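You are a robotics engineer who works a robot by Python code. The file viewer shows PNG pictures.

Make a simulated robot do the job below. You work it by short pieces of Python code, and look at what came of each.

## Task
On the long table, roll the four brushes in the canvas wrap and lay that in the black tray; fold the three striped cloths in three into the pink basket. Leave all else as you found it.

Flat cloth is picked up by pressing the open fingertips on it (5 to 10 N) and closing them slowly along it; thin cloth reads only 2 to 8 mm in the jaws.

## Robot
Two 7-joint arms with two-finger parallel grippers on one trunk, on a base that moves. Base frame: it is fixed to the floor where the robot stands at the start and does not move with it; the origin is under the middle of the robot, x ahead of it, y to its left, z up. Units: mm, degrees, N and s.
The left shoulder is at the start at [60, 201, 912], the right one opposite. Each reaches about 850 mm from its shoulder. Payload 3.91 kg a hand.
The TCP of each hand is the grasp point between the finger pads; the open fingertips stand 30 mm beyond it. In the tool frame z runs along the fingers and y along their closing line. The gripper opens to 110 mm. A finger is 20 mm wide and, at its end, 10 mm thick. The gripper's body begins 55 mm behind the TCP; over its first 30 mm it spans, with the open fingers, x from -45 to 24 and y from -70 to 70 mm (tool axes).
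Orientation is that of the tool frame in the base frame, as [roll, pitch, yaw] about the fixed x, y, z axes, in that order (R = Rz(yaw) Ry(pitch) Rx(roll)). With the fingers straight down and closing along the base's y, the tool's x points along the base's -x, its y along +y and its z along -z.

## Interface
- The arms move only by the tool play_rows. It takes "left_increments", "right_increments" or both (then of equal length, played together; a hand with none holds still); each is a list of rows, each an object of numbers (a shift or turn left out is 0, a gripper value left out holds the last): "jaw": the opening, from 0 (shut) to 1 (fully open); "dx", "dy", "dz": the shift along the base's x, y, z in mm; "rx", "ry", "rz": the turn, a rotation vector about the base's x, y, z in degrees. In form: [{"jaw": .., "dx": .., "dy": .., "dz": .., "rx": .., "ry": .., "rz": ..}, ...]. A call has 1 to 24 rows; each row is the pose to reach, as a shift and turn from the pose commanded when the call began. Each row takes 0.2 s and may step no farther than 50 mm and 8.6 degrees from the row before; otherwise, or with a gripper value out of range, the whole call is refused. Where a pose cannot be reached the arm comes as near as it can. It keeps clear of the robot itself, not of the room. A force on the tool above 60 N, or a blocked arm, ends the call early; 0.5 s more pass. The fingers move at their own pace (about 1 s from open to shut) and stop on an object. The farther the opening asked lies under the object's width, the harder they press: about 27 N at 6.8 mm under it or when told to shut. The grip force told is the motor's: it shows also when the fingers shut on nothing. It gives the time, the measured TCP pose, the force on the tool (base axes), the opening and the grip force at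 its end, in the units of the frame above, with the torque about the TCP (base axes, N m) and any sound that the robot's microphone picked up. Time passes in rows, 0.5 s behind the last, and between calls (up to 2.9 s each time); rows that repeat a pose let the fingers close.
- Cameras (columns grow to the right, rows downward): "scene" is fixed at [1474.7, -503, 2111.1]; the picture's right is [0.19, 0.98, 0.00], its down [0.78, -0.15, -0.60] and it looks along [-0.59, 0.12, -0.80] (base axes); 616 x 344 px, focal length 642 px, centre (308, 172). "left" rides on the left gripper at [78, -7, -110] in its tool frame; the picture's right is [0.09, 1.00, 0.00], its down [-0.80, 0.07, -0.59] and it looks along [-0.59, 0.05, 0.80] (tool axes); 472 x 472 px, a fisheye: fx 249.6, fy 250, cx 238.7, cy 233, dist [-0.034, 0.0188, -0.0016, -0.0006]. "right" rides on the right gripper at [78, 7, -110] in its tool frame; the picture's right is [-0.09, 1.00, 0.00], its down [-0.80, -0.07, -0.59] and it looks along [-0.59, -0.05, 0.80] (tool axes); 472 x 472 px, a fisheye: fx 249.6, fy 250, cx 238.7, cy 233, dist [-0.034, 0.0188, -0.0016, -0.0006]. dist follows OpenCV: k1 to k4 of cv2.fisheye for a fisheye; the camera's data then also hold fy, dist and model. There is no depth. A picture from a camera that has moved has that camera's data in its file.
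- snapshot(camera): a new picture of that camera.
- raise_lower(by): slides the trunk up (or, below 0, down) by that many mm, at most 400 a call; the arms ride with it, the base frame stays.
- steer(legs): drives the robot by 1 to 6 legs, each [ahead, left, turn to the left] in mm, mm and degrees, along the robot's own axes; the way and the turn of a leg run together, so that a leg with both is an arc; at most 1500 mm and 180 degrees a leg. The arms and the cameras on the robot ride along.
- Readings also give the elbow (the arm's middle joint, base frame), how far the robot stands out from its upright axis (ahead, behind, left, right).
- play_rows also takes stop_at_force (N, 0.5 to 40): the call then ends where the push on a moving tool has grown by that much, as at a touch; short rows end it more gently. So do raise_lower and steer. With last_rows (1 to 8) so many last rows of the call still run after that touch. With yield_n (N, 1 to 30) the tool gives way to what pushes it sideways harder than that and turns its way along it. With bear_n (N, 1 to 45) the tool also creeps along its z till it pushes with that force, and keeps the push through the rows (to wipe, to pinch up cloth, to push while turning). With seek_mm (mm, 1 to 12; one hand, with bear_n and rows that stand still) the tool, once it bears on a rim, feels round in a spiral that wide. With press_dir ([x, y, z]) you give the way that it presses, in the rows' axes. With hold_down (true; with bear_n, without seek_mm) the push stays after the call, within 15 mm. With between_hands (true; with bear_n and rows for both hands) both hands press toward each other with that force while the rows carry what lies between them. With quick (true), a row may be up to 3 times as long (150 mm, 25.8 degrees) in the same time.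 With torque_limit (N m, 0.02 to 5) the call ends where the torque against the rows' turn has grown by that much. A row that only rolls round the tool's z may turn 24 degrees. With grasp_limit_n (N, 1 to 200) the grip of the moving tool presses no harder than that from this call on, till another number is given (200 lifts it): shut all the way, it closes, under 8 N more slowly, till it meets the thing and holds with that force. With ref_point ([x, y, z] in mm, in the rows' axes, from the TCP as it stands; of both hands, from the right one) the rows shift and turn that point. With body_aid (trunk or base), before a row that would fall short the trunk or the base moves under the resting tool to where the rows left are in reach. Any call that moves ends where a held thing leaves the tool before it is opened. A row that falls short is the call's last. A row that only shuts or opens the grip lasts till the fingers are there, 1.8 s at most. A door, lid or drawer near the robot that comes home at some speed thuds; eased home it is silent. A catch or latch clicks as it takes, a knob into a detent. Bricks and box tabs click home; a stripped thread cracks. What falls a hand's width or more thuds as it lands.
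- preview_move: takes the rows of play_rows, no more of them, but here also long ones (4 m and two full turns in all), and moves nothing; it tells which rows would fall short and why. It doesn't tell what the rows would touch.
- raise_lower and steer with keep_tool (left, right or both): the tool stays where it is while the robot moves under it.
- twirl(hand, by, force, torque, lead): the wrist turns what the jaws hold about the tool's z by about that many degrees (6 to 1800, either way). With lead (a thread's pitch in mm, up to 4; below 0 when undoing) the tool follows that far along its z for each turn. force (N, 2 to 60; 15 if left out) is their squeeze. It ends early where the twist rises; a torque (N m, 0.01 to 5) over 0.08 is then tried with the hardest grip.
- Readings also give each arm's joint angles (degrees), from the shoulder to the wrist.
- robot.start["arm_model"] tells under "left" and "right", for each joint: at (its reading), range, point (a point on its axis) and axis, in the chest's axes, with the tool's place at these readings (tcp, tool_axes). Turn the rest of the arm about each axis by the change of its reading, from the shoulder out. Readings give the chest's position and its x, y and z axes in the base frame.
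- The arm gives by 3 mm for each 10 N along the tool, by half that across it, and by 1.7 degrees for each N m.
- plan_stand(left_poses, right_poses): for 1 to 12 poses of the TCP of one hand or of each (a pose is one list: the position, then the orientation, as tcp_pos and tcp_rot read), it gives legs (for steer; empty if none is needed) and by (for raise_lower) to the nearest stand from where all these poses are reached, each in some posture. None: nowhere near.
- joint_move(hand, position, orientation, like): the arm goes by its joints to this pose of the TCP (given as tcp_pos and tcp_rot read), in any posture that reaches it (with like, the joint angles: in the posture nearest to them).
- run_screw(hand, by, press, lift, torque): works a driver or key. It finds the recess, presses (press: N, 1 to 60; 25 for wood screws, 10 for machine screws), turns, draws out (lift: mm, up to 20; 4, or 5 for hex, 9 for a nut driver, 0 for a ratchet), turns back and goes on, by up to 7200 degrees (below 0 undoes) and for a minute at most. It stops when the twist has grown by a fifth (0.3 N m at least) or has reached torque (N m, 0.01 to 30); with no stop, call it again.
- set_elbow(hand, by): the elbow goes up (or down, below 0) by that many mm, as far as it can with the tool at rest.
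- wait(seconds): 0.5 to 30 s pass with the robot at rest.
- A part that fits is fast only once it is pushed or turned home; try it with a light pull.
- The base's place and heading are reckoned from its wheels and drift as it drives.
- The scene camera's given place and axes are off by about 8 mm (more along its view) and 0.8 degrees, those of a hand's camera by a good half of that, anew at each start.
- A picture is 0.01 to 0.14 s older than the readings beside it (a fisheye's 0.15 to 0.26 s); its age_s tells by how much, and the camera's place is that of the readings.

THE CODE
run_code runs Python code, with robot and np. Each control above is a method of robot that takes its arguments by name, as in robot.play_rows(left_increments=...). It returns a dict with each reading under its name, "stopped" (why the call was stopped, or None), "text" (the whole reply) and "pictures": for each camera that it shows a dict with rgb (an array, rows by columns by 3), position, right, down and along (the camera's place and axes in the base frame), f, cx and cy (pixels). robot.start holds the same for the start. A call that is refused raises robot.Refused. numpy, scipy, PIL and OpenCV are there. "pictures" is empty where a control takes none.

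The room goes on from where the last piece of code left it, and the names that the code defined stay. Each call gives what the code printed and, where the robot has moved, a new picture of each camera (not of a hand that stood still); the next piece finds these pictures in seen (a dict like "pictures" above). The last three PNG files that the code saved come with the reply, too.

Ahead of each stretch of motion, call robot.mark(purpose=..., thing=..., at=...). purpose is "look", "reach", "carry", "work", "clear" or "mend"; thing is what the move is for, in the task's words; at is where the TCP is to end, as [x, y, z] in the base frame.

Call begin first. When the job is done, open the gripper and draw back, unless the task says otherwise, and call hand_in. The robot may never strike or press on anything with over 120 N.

Request:
begin()

```text
The code runs in /workdir/runs/start0.
t: 0.0
left_tcp_pos: [471.8, -29.4, 901.9]
left_tcp_rot: [180.0, 0.0, -180.0]
left_force: [0.0, 0.0, 0.0]
left_wrist_torque: [0.0, 0.0, 0.0]
left_finger_gap: 110.1
left_grasp_force: 0.0
left_joint angles: [-38.8, 41.6, -6.9, 76.8, -12.6, 73.3, 38.0]
left_elbow: [235.0, 156.0, 1198.0]
right_tcp_pos: [354.2, -396.5, 940.9]
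right_tcp_rot: [-180.0, -0.1, -180.0]
right_force: [0.0, 0.0, 0.0]
right_wrist_torque: [0.0, 0.0, 0.0]
right_finger_gap: 110.1
right_grasp_force: 0.0
right_joint angles: [17.5, 0.3, -1.7, 99.0, -19.6, 74.7, -14.9]
right_elbow: [62.0, -318.0, 1229.1]
trunk travel left (down, up): [-356.0, 234.0]
robot x, y, heading: [-0.3, 0.4, -0.4]
stands out: [520.0, 290.0, 300.0, 470.0]
chest position: [1.4, -0.9, 911.8]
chest axes: [[1.0, 0.0, -0.0016], [0.0, 1.0, 0.001], [0.0016, -0.001, 1.0]]
at 0 s; pictures: scene, right, left
```

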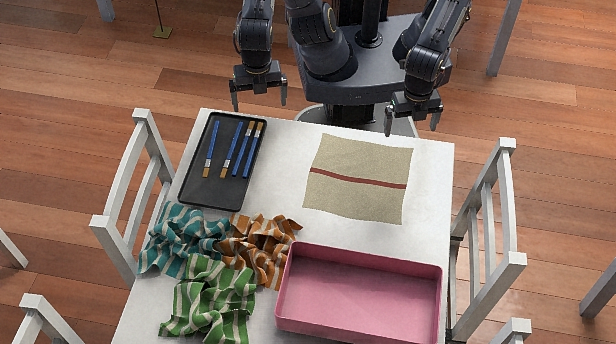

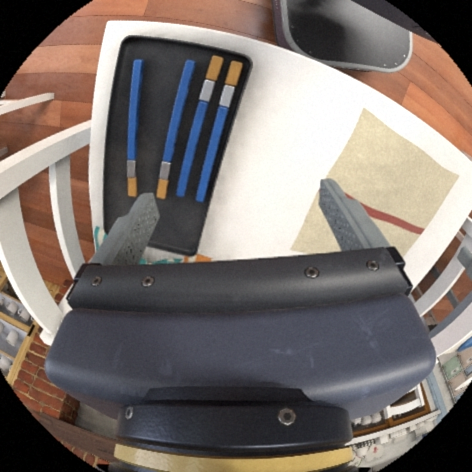

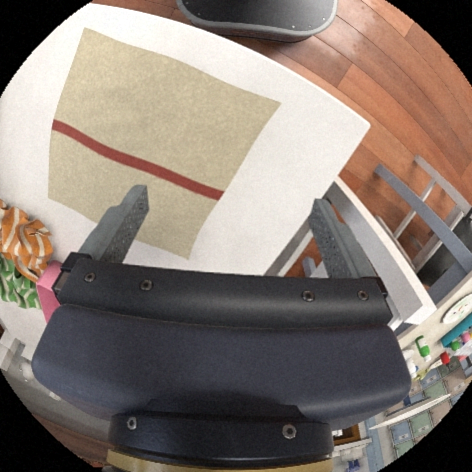

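```python
from PIL import Image
import cv2
S=robot.start
print(S.keys())
for k,v in S['pictures'].items():
    print(k,{a:(b if a!='rgb' else b.shape) for a,b in v.items()})
print(S['arm_model'])
def up(p,name,s=3,box=None):
    im=Image.fromarray(p['rgb'] if isinstance(p,dict) else p)
    if box: im=im.crop(box)
    im=im.resize((int(im.width*s),int(im.height*s)),Image.LANCZOS); im.save(name)
up(S['pictures']['scene'],'a.png',4,(100,80,500,344))
up(S['pictures']['right'],'b.png',2.5)
up(S['pictures']['left'],'c.png',2.5)
```

```text
dict_keys(['stopped', 'text', 't', 'left_tcp_pos', 'left_tcp_rot', 'left_force', 'left_wrist_torque', 'left_finger_gap', 'left_grasp_force', 'left_joint angles', 'left_elbow', 'right_tcp_pos', 'right_tcp_rot', 'right_force', 'right_wrist_torque', 'right_finger_gap', 'right_grasp_force', 'right_joint angles', 'right_elbow', 'trunk travel left (down, up)', 'robot x, y, heading', 'stands out', 'chest position', 'chest axes', 'pictures', 'arm_model'])
scene {'position': array([1474.7, -503. , 2111.1]), 'right': array([0.1923, 0.9813, 0.    ]), 'down': array([ 0.7835, -0.1536, -0.6021]), 'along': array([-0.5909,  0.1158, -0.7984]), 'f': 641.9, 'cx': 308.0, 'cy': 172.0, 'age_s': 0.099, 'rgb': (344, 616, 3)}
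right {'position': array([ 276.1, -389. , 1051. ]), 'right': array([ 0.0871,  0.9962, -0.0013]), 'down': array([ 0.8009, -0.0693,  0.5948]), 'along': array([ 0.5924, -0.0528, -0.804 ]), 'f': 249.6, 'cx': 238.7, 'cy': 233.0, 'fy': 250.0, 'dist': array([-0.034 ,  0.0188, -0.0016, -0.0006]), 'model': 'fisheye', 'age_s': 0.157, 'rgb': (472, 472, 3)}
left {'position': array([ 394.8,  -36.3, 1012.5]), 'right': array([-0.0885,  0.9961, -0.0014]), 'down': array([0.8006, 0.072 , 0.5949]), 'along': array([ 0.5926,  0.0515, -0.8038]), 'f': 249.6, 'cx': 238.7, 'cy': 233.0, 'fy': 250.0, 'dist': array([-0.034 ,  0.0188, -0.0016, -0.0006]), 'model': 'fisheye', 'age_s': 0.205, 'rgb': (472, 472, 3)}
{'left': {'at': [-38.83, 41.65, -6.94, 76.85, -12.62, 73.26, 38.01], 'range': [[-129.0, 129.0], [-84.0, 118.0], [-147.0, 147.0], [2.0, 152.0], [-164.0, 164.0], [-115.0, 115.0], [-172.0, 172.0]], 'point': [[58.8, 147.0, -151.0], [58.6, 202.3, 0.1], [110.9, 188.7, 85.9], [233.1, 156.9, 286.0], [308.5, 97.9, 257.5], [468.6, -27.4, 196.9], [468.7, -27.5, 126.9]], 'axis': [[-0.0015, 0.3438, 0.939], [0.6274, 0.7315, -0.2669], [-0.5164, 0.1343, -0.8458], [0.5524, 0.8069, -0.2091], [-0.7547, 0.5907, 0.2856], [0.6164, 0.7874, 0.0003], [-0.0022, 0.0013, 1.0]], 'slides': [False, False, False, False, False, False, False], 'tcp': [469.0, -27.7, -8.1], 'tool_axes': [[-1.0, 0.0007, -0.0022], [0.0007, 1.0, -0.0013], [0.0022, -0.0013, -1.0]]}, 'right': {'at': [17.49, 0.33, -1.68, 99.01, -19.62, 74.69, -14.93], 'range': [[-129.0, 129.0], [-84.0, 118.0], [-147.0, 147.0], [2.0, 152.0], [-164.0, 164.0], [-115.0, 115.0], [-172.0, 172.0]], 'point': [[58.8, -145.5, -150.7], [58.6, -200.5, 0.5], [59.0, -235.3, 95.7], [60.0, -316.6, 317.9], [153.1, -341.5, 291.8], [350.9, -394.3, 236.2], [351.0, -394.4, 166.2]], 'axis':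 [[0.0015, 0.342, -0.9397], [0.3, 0.8963, 0.3266], [0.0041, -0.3436, 0.9391], [0.3279, 0.8877, 0.3234], [0.9324, -0.249, -0.2619], [0.2579, 0.9662, -0.0007], [0.002, -0.0013, -1.0]], 'slides': [False, False, False, False, False, False, False], 'tcp': [351.3, -394.6, 31.2], 'tool_axes': [[-1.0, 0.0002, -0.002], [0.0002, 1.0, -0.0013], [0.002, -0.0013, -1.0]]}}
at 0 s; pictures: a.png, b.png, c.png
```

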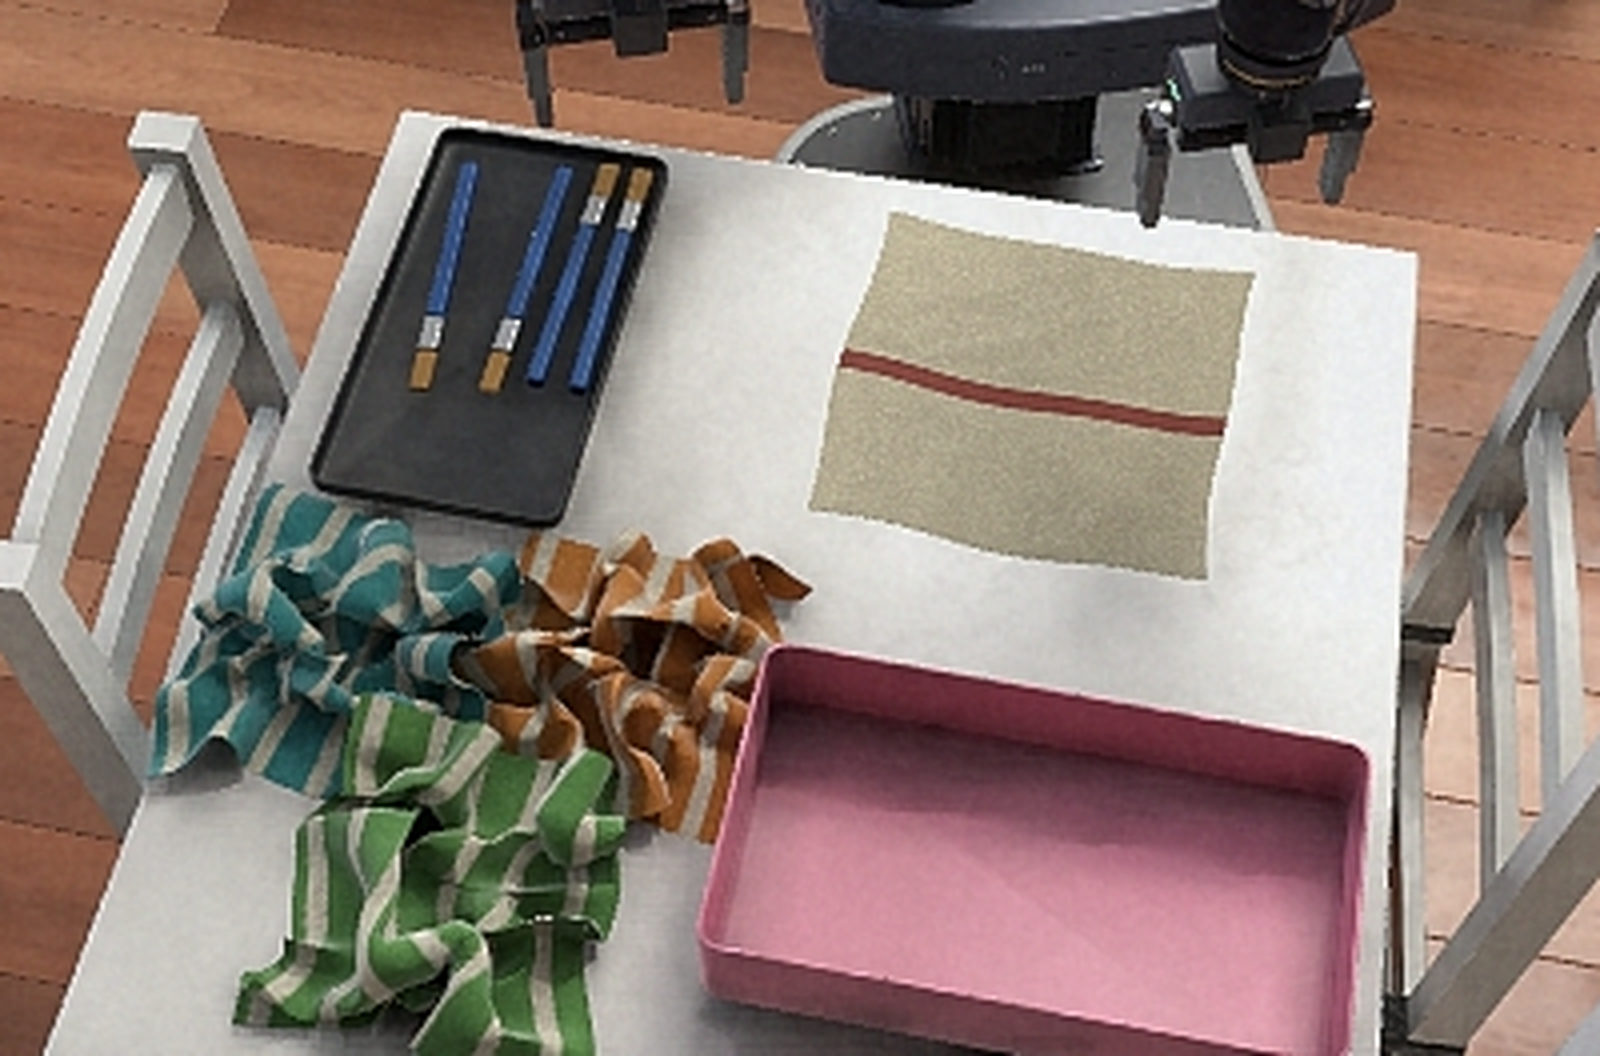

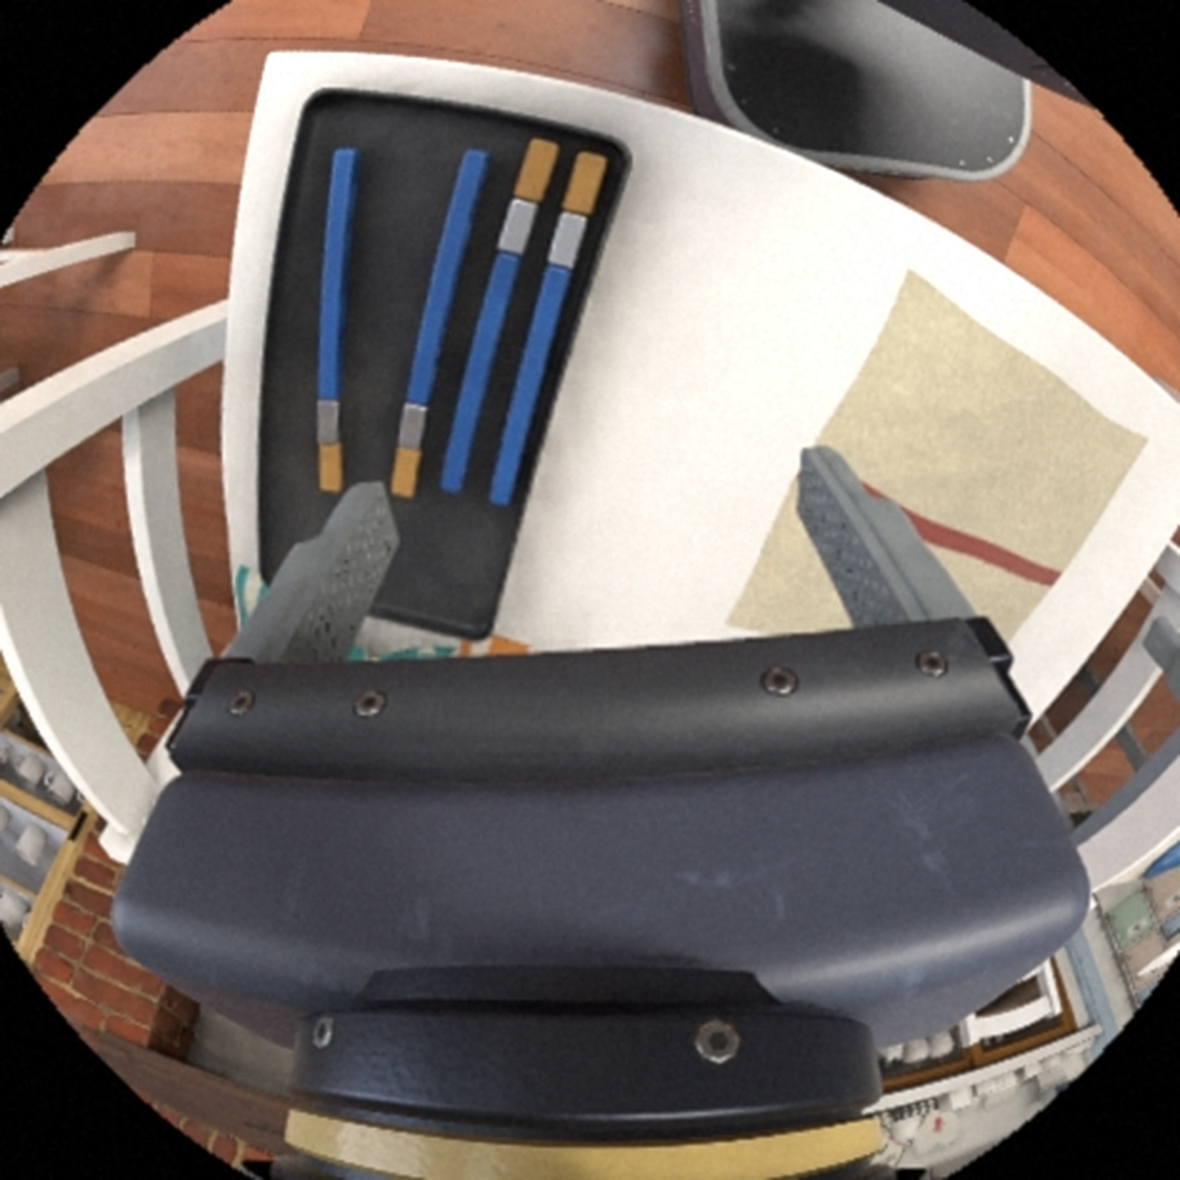

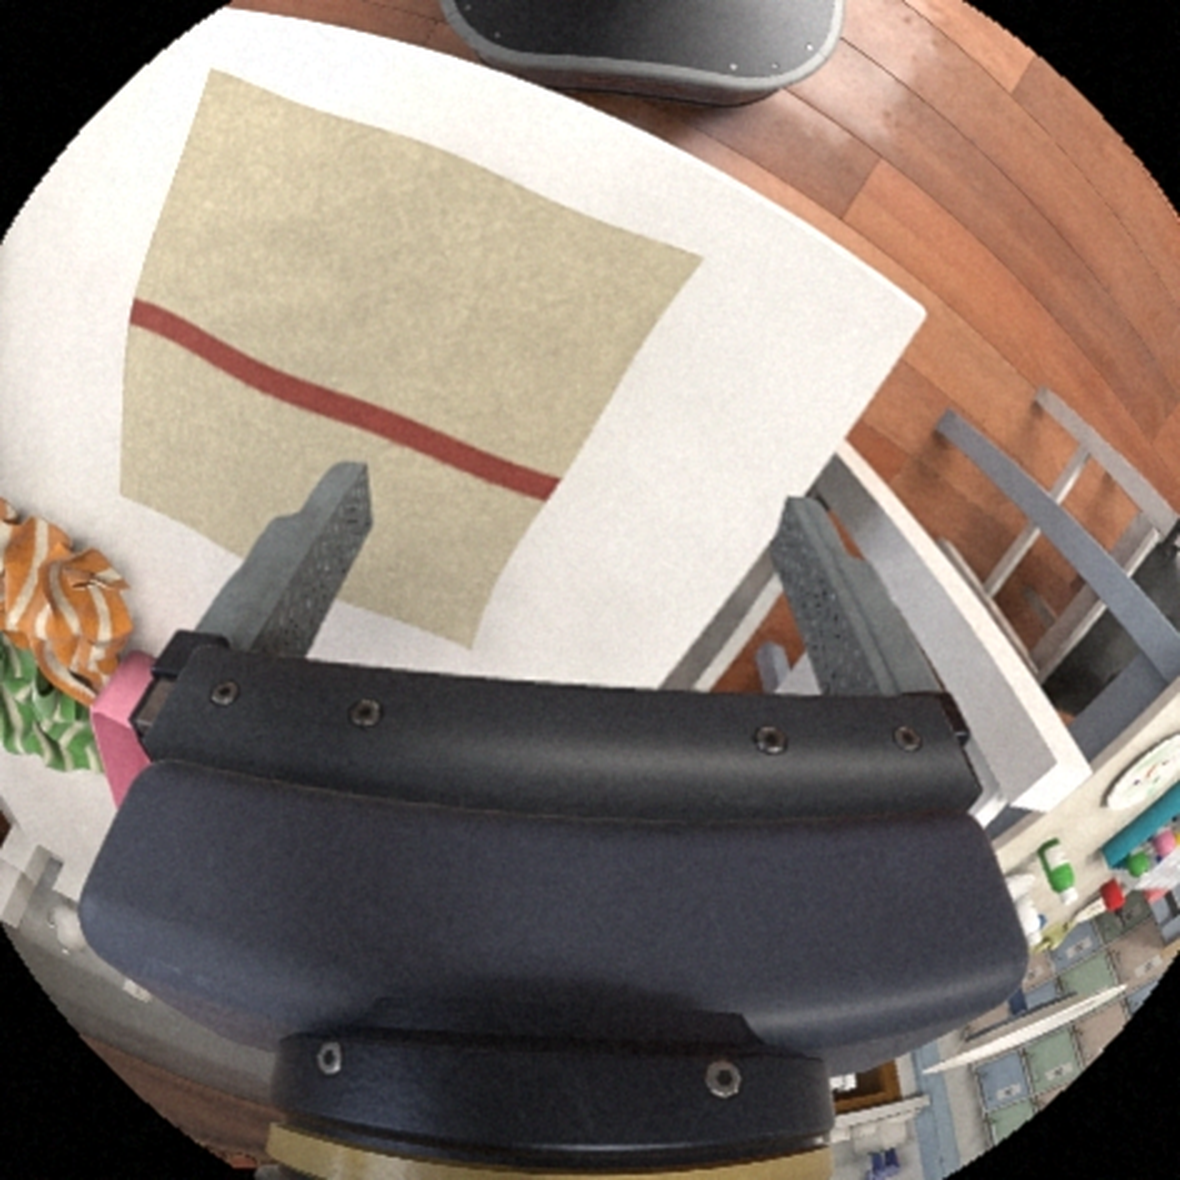

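```python
def ray(p,u,v):
    x=(u-p['cx'])/p['f']; y=(v-p['cy'])/p.get('fy',p['f'])
    if p.get('model')=='fisheye':
        td=np.hypot(x,y); k=p['dist']; t=td
        for _ in range(20):
            f=t*(1+k[0]*t**2+k[1]*t**4+k[2]*t**6+k[3]*t**8)-td
            df=1+3*k[0]*t**2+5*k[1]*t**4+7*k[2]*t**6+9*k[3]*t**8
            t-=f/df
        s=np.sin(t)/max(td,1e-9); d=np.array([x*s,y*s,np.cos(t)])
    else: d=np.array([x,y,1.])
    w=d[0]*np.array(p['right'])+d[1]*np.array(p['down'])+d[2]*np.array(p['along'])
    return np.array(p['position'],float),w/np.linalg.norm(w)
def proj(p,P):
    P=np.asarray(P,float)-np.array(p['position'])
    X=P@np.array(p['right']);Y=P@np.array(p['down']);Z=P@np.array(p['along'])
    if p.get('model')=='fisheye':
        r=np.hypot(X,Y); t=np.arctan2(r,Z);k=p['dist']
        td=t*(1+k[0]*t**2+k[1]*t**4+k[2]*t**6+k[3]*t**8)
        s=td/np.maximum(r,1e-9)
        return np.stack([p['cx']+p['f']*X*s,p['cy']+p['fy']*Y*s],-1)
    return np.stack([p['cx']+p['f']*X/Z,p['cy']+p['f']*Y/Z],-1)
def onz(p,u,v,z):
    o,d=ray(p,u,v); return o+d*(z-o[2])/d[2]
def tri(obs):
    A=np.zeros((3,3));b=np.zeros(3);R=[]
    for p,u,v in obs:
        o,d=ray(p,u,v);M=np.eye(3)-np.outer(d,d);A+=M;b+=M@o;R.append((o,M))
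    X=np.linalg.solve(A,b)
    return X.round(1),[round(float(np.linalg.norm(M@(X-o))),1) for o,M in R]
P0=S['pictures'];sc,ri,le=P0['scene'],P0['right'],P0['left']
def s4(u,v): return (sc,100+(u+.5)/4-.5,80+(v+.5)/4-.5)
def r25(u,v): return (ri,(u+.5)/2.5-.5,(v+.5)/2.5-.5)
def l25(u,v): return (le,(u+.5)/2.5-.5,(v+.5)/2.5-.5)
pts={'w1':[s4(891,212),r25(909,269),l25(211,68)],
'w2':[s4(1256,273),r25(1148,437),l25(704,258)],
'w3':[s4(810,507),r25(726,623),l25(121,493)],
'w4':[s4(1206,579),l25(472,649)],
't1':[s4(402,112),r25(268,52)],
't2':[s4(1417,255),l25(926,312)],
'b1':[s4(469,163),r25(345,149)],
'b1e':[s4(419,390),r25(331,491)],
}
for k,o in pts.items():
    print(k,tri(o), tri(o[1:]) if len(o)>2 else '')
```

```text
w1 (array([ 318.6, -228.9,  726.6]), [6.4, 6.0, 1.3]) (array([ 318.7, -224.7,  730.1]), [1.7, 1.7])
w2 (array([418.5,  10.7, 724.5]), [7.5, 6.2, 4.2]) (array([418. ,  14.5, 726.3]), [3.5, 3.5])
w3 (array([ 557.7, -331.6,  727.6]), [7.2, 6.7, 2.4]) (array([ 555.6, -325.9,  731.3]), [2.2, 2.2])
w4 (array([661.2, -97. , 727.5]), [5.2, 5.2]) 
t1 (array([ 150. , -563.2,  712.3]), [5.3, 5.3]) 
t2 (array([425.1, 124.8, 723.8]), [5.8, 5.8]) 
b1 (array([ 228.4, -518.1,  733.7]), [6.4, 6.4]) 
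b1e (array([ 423.9, -572.3,  735.2]), [6.5, 6.5])
at 0 s; pictures: none, as the robot has not moved
```

```python
from PIL import ImageDraw
ZT=728.
def top(p,name=None,z=ZT,xr=(100,1150),yr=(-850,250),s=1.0,grid=100,marks=()):
    # picture: up = +x (away from robot), left = +y
    xs=np.arange(xr[1],xr[0],-1/s); ys=np.arange(yr[1],yr[0],-1/s)
    X,Y=np.meshgrid(xs,ys,indexing='ij')
    uv=proj(p,np.stack([X,Y,np.full_like(X,z)],-1)).astype(np.float32)
    im=cv2.remap(p['rgb'],uv[...,0],uv[...,1],cv2.INTER_CUBIC)
    I=Image.fromarray(im)
    if name:
        d=ImageDraw.Draw(I,'RGBA')
        if grid:
            for x in range(int(np.ceil(xr[0]/grid))*grid,int(xr[1])+1,grid):
                r=(xr[1]-x)*s; d.line([(0,r),(I.width,r)],fill=(0,255,255,90)); d.text((2,r+1),str(x),fill=(255,0,0,255))
            for y in range(int(np.ceil(yr[0]/grid))*grid,int(yr[1])+1,grid):
                c=(yr[1]-y)*s; d.line([(c,0),(c,I.height)],fill=(0,255,255,90)); d.text((c+2,2),str(y),fill=(255,0,0,255))
        for m in marks:
            c=(yr[1]-m[1])*s;r=(xr[1]-m[0])*s; d.ellipse([c-4,r-4,c+4,r+4],outline=(255,0,255,255),width=2)
        I.save(name)
    return im
top(sc,'a.png',s=1.2,yr=(-950,250))
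top(ri,'b.png',xr=(100,700),yr=(-700,100),s=1.6,grid=50)
top(le,'c.png',xr=(200,900),yr=(-550,250),s=1.6,grid=50)
```

```text
at 0 s; pictures: a.png, b.png, c.png
```

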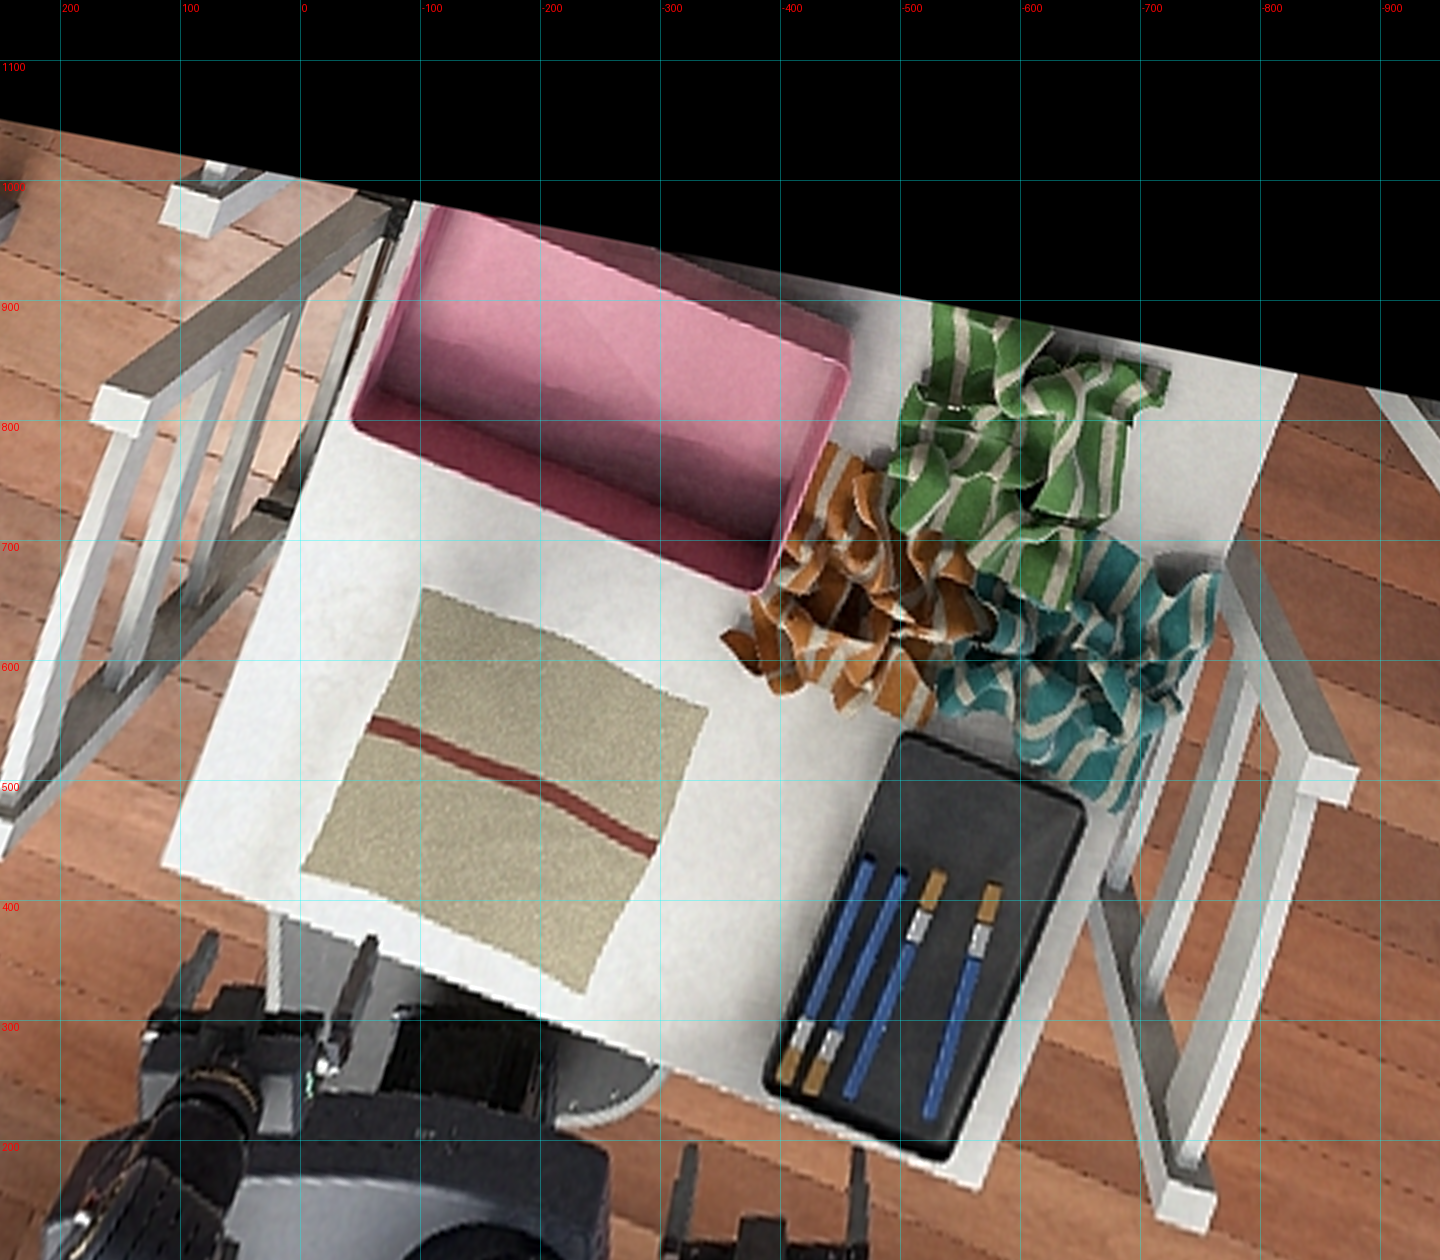

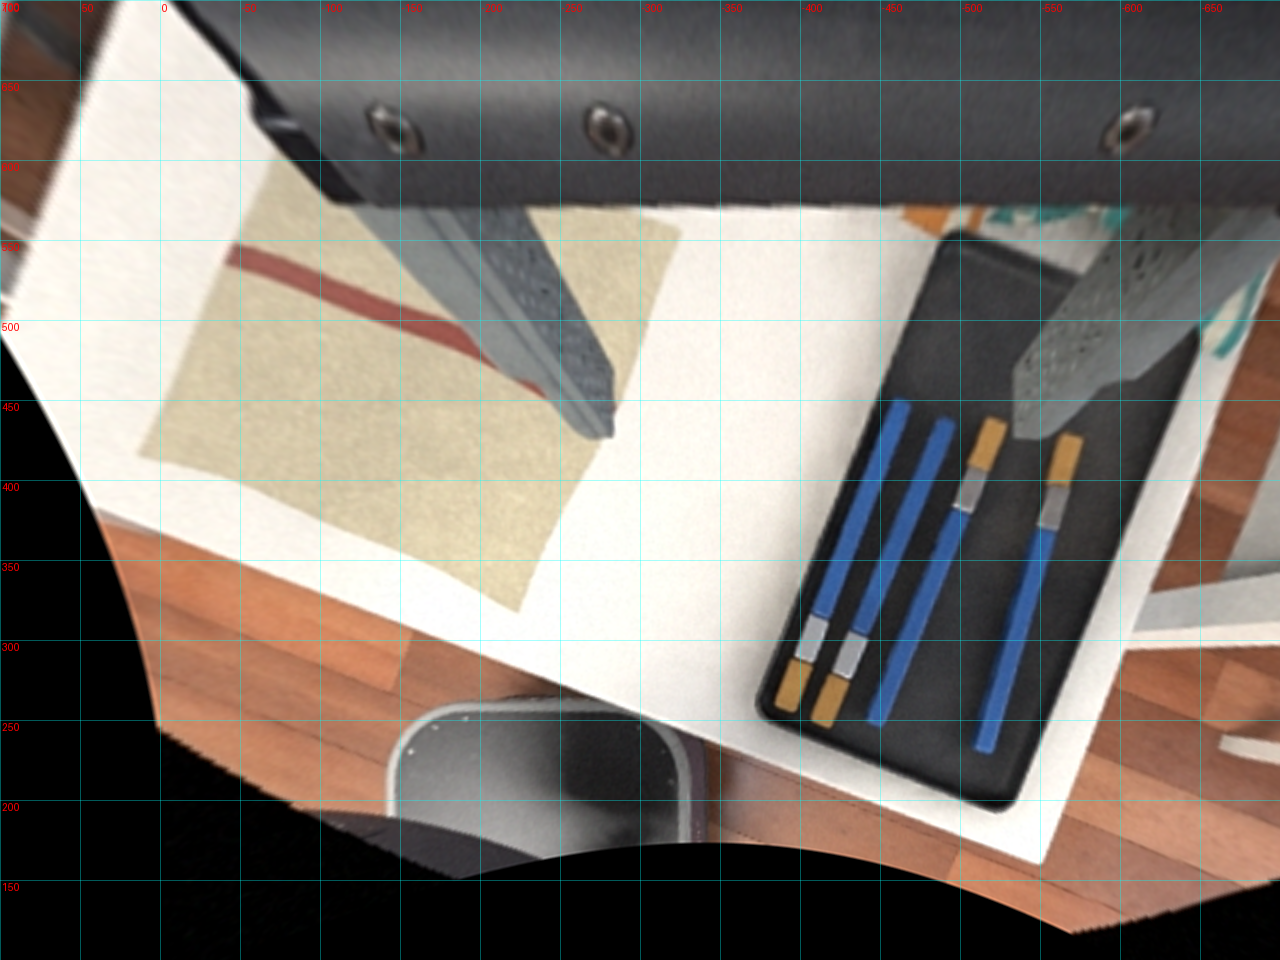

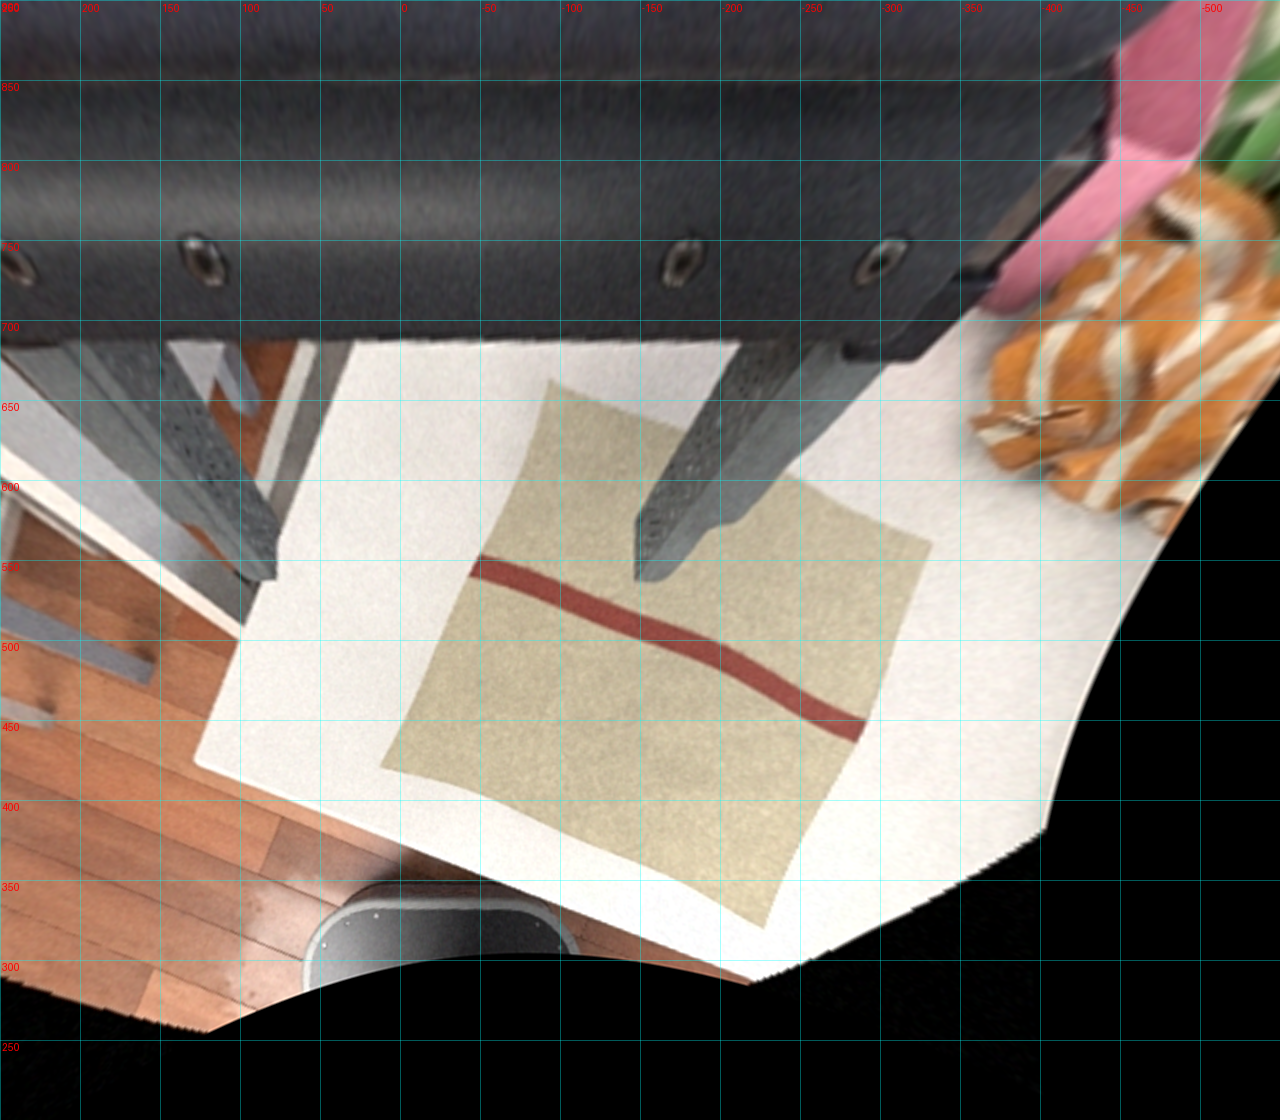

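```python
import datetime
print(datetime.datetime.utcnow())
def snap(cam,n=1):
    ps=[robot.snapshot(camera=cam)['pictures'][cam] for _ in range(n)]
    p=dict(ps[0]); p['rgb']=np.mean([q['rgb'].astype(float) for q in ps],0).round().astype(np.uint8); return p
r=robot.snapshot(camera='scene'); print(r['text'])
sc=snap('scene',6)
up(sc,'a.png',4,(180,0,530,180))
up(sc,'b.png',7,(130,190,320,344))
print([m for m in dir(robot) if not m.startswith('_')])
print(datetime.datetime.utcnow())
```

```text
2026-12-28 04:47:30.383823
taken
['Refused', 'start']
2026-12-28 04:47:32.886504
at 0 s; pictures: a.png, b.png
```

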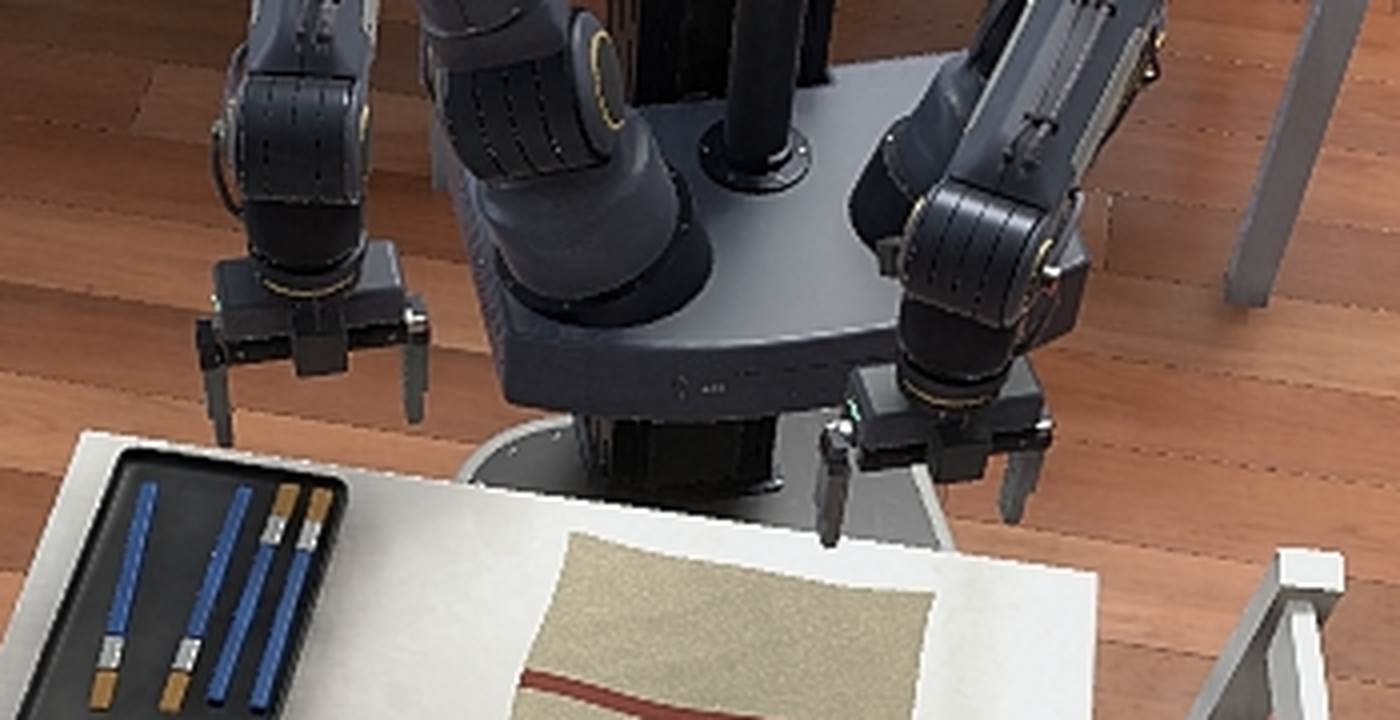

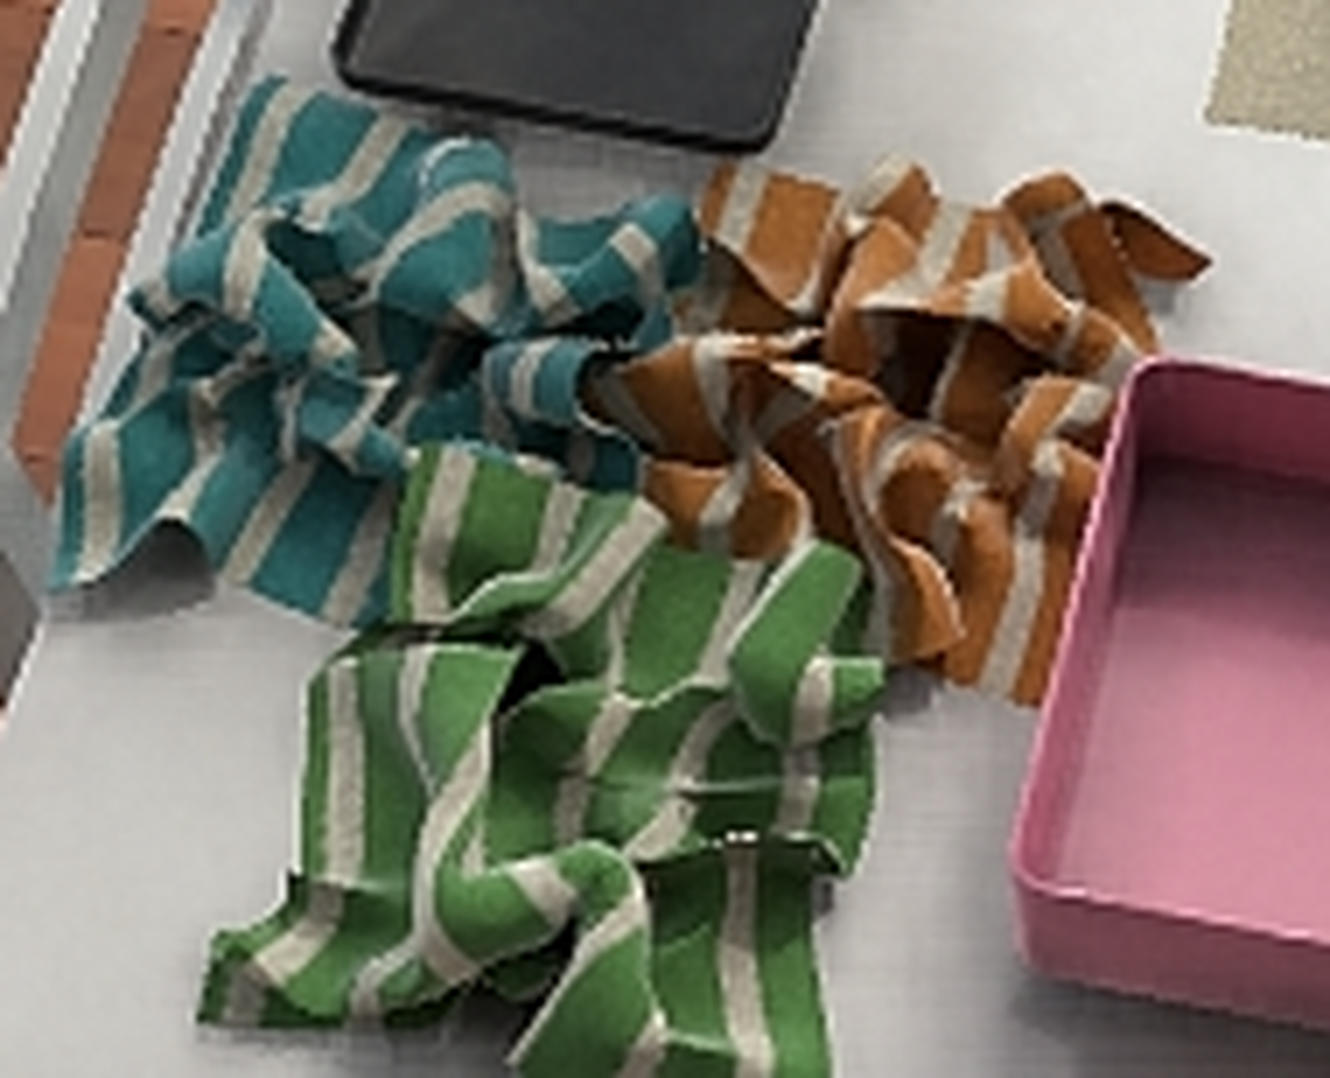

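```python
from scipy.spatial.transform import Rotation as Ro
TH=np.radians(-21.2)
RT=Ro.from_euler('z',TH).as_matrix()   # table->base
def B(p): return RT@np.asarray(p,float)
def T(p): return RT.T@np.asarray(p,float)
def ony(p,u,v,y):
    o,d=ray(p,u,v); return o+d*(y-o[1])/d[1]
for nm,(a,b) in {'plate top':(790,340),'plate bottom':(770,420),'post foot':(755,160),'col foot':(720,498)}.items():
    print(nm,[ony(sc,180+a/4,b/4,y).round() for y in (-20,0,20)])
for z in (760,780): print(z,[onz(sc,180+a/4,b/4,z).round() for a,b in [(505,340),(650,350),(790,340),(900,322),(1088,262),(755,160)]])
# base rim, from hand cameras
print(tri([r25(1011,140),l25(810,48)]), tri([r25(962,162),l25(734,66)]))
# chair tops
print('left chair near top',tri([(sc,507,141),l25(1040,810)]),)
def topT(p,name=None,z=None,ur=(330,1150),vr=(-520,330),s=1.4,grid=50,marks=(),lines=()):
    z=ZT if z is None else z
    us=np.arange(ur[1],ur[0],-1/s); vs=np.arange(vr[1],vr[0],-1/s)
    U,V=np.meshgrid(us,vs,indexing='ij')
    uv=proj(p,np.stack([U,V,np.full_like(U,z)],-1)@RT.T).astype(np.float32)
    im=cv2.remap(p['rgb'],uv[...,0],uv[...,1],cv2.INTER_CUBIC)
    if name:
        I=Image.fromarray(im); d=ImageDraw.Draw(I,'RGBA')
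        if grid:
            for x in range(int(np.ceil(ur[0]/grid))*grid,int(ur[1])+1,grid):
                r=(ur[1]-x)*s; d.line([(0,r),(I.width,r)],fill=(0,255,255,70)); d.text((2,r+1),str(x),fill=(255,0,0,255),font_size=14)
            for y in range(int(np.ceil(vr[0]/grid))*grid,int(vr[1])+1,grid):
                c=(vr[1]-y)*s; d.line([(c,0),(c,I.height)],fill=(0,255,255,70)); d.text((c+2,2),str(y),fill=(255,0,0,255),font_size=14)
        for m in marks:
            c=(vr[1]-m[1])*s;r=(ur[1]-m[0])*s; d.ellipse([c-4,r-4,c+4,r+4],outline=(255,0,255,255),width=2)
        I.save(name)
    return im
ri=snap('right',5); le=snap('left',5)
topT(sc,'a.png',s=1.3,vr=(-620,420))
topT(ri,'b.png',z=737,ur=(340,720),vr=(-470,-220),s=3,grid=20)
```

```text
plate top [array([130., -20., 686.]), array([ 74.,  -0., 627.]), array([ 18.,  20., 568.])]
plate bottom [array([105., -20., 569.]), array([ 49.,   0., 506.]), array([ -8.,  20., 442.])]
post foot [array([ -1., -20., 755.]), array([-62.,   0., 699.]), array([-123.,   20.,  643.])]
col foot [array([ -5., -20., 349.]), array([-67.,   0., 276.]), array([-128.,   20.,  203.])]
760 [array([ 160., -251.,  760.]), array([ 190., -148.,  760.]), array([200., -45., 760.]), array([198.,  39., 760.]), array([164., 196., 760.]), array([  5., -22., 760.])]
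780 [array([ 179., -254.,  780.]), array([ 209., -154.,  780.]), array([219., -52., 780.]), array([217.,  31., 780.]), array([183., 186., 780.]), array([ 27., -29., 780.])]
(array([164.3, 192. , 243.9]), [1.1, 1.1]) (array([214. , 102.8, 250.3]), [0.6, 0.6])
left chair near top (array([579.2, 170.6, 903.6]), [2.6, 2.6])
at 0 s; pictures: a.png, b.png
```

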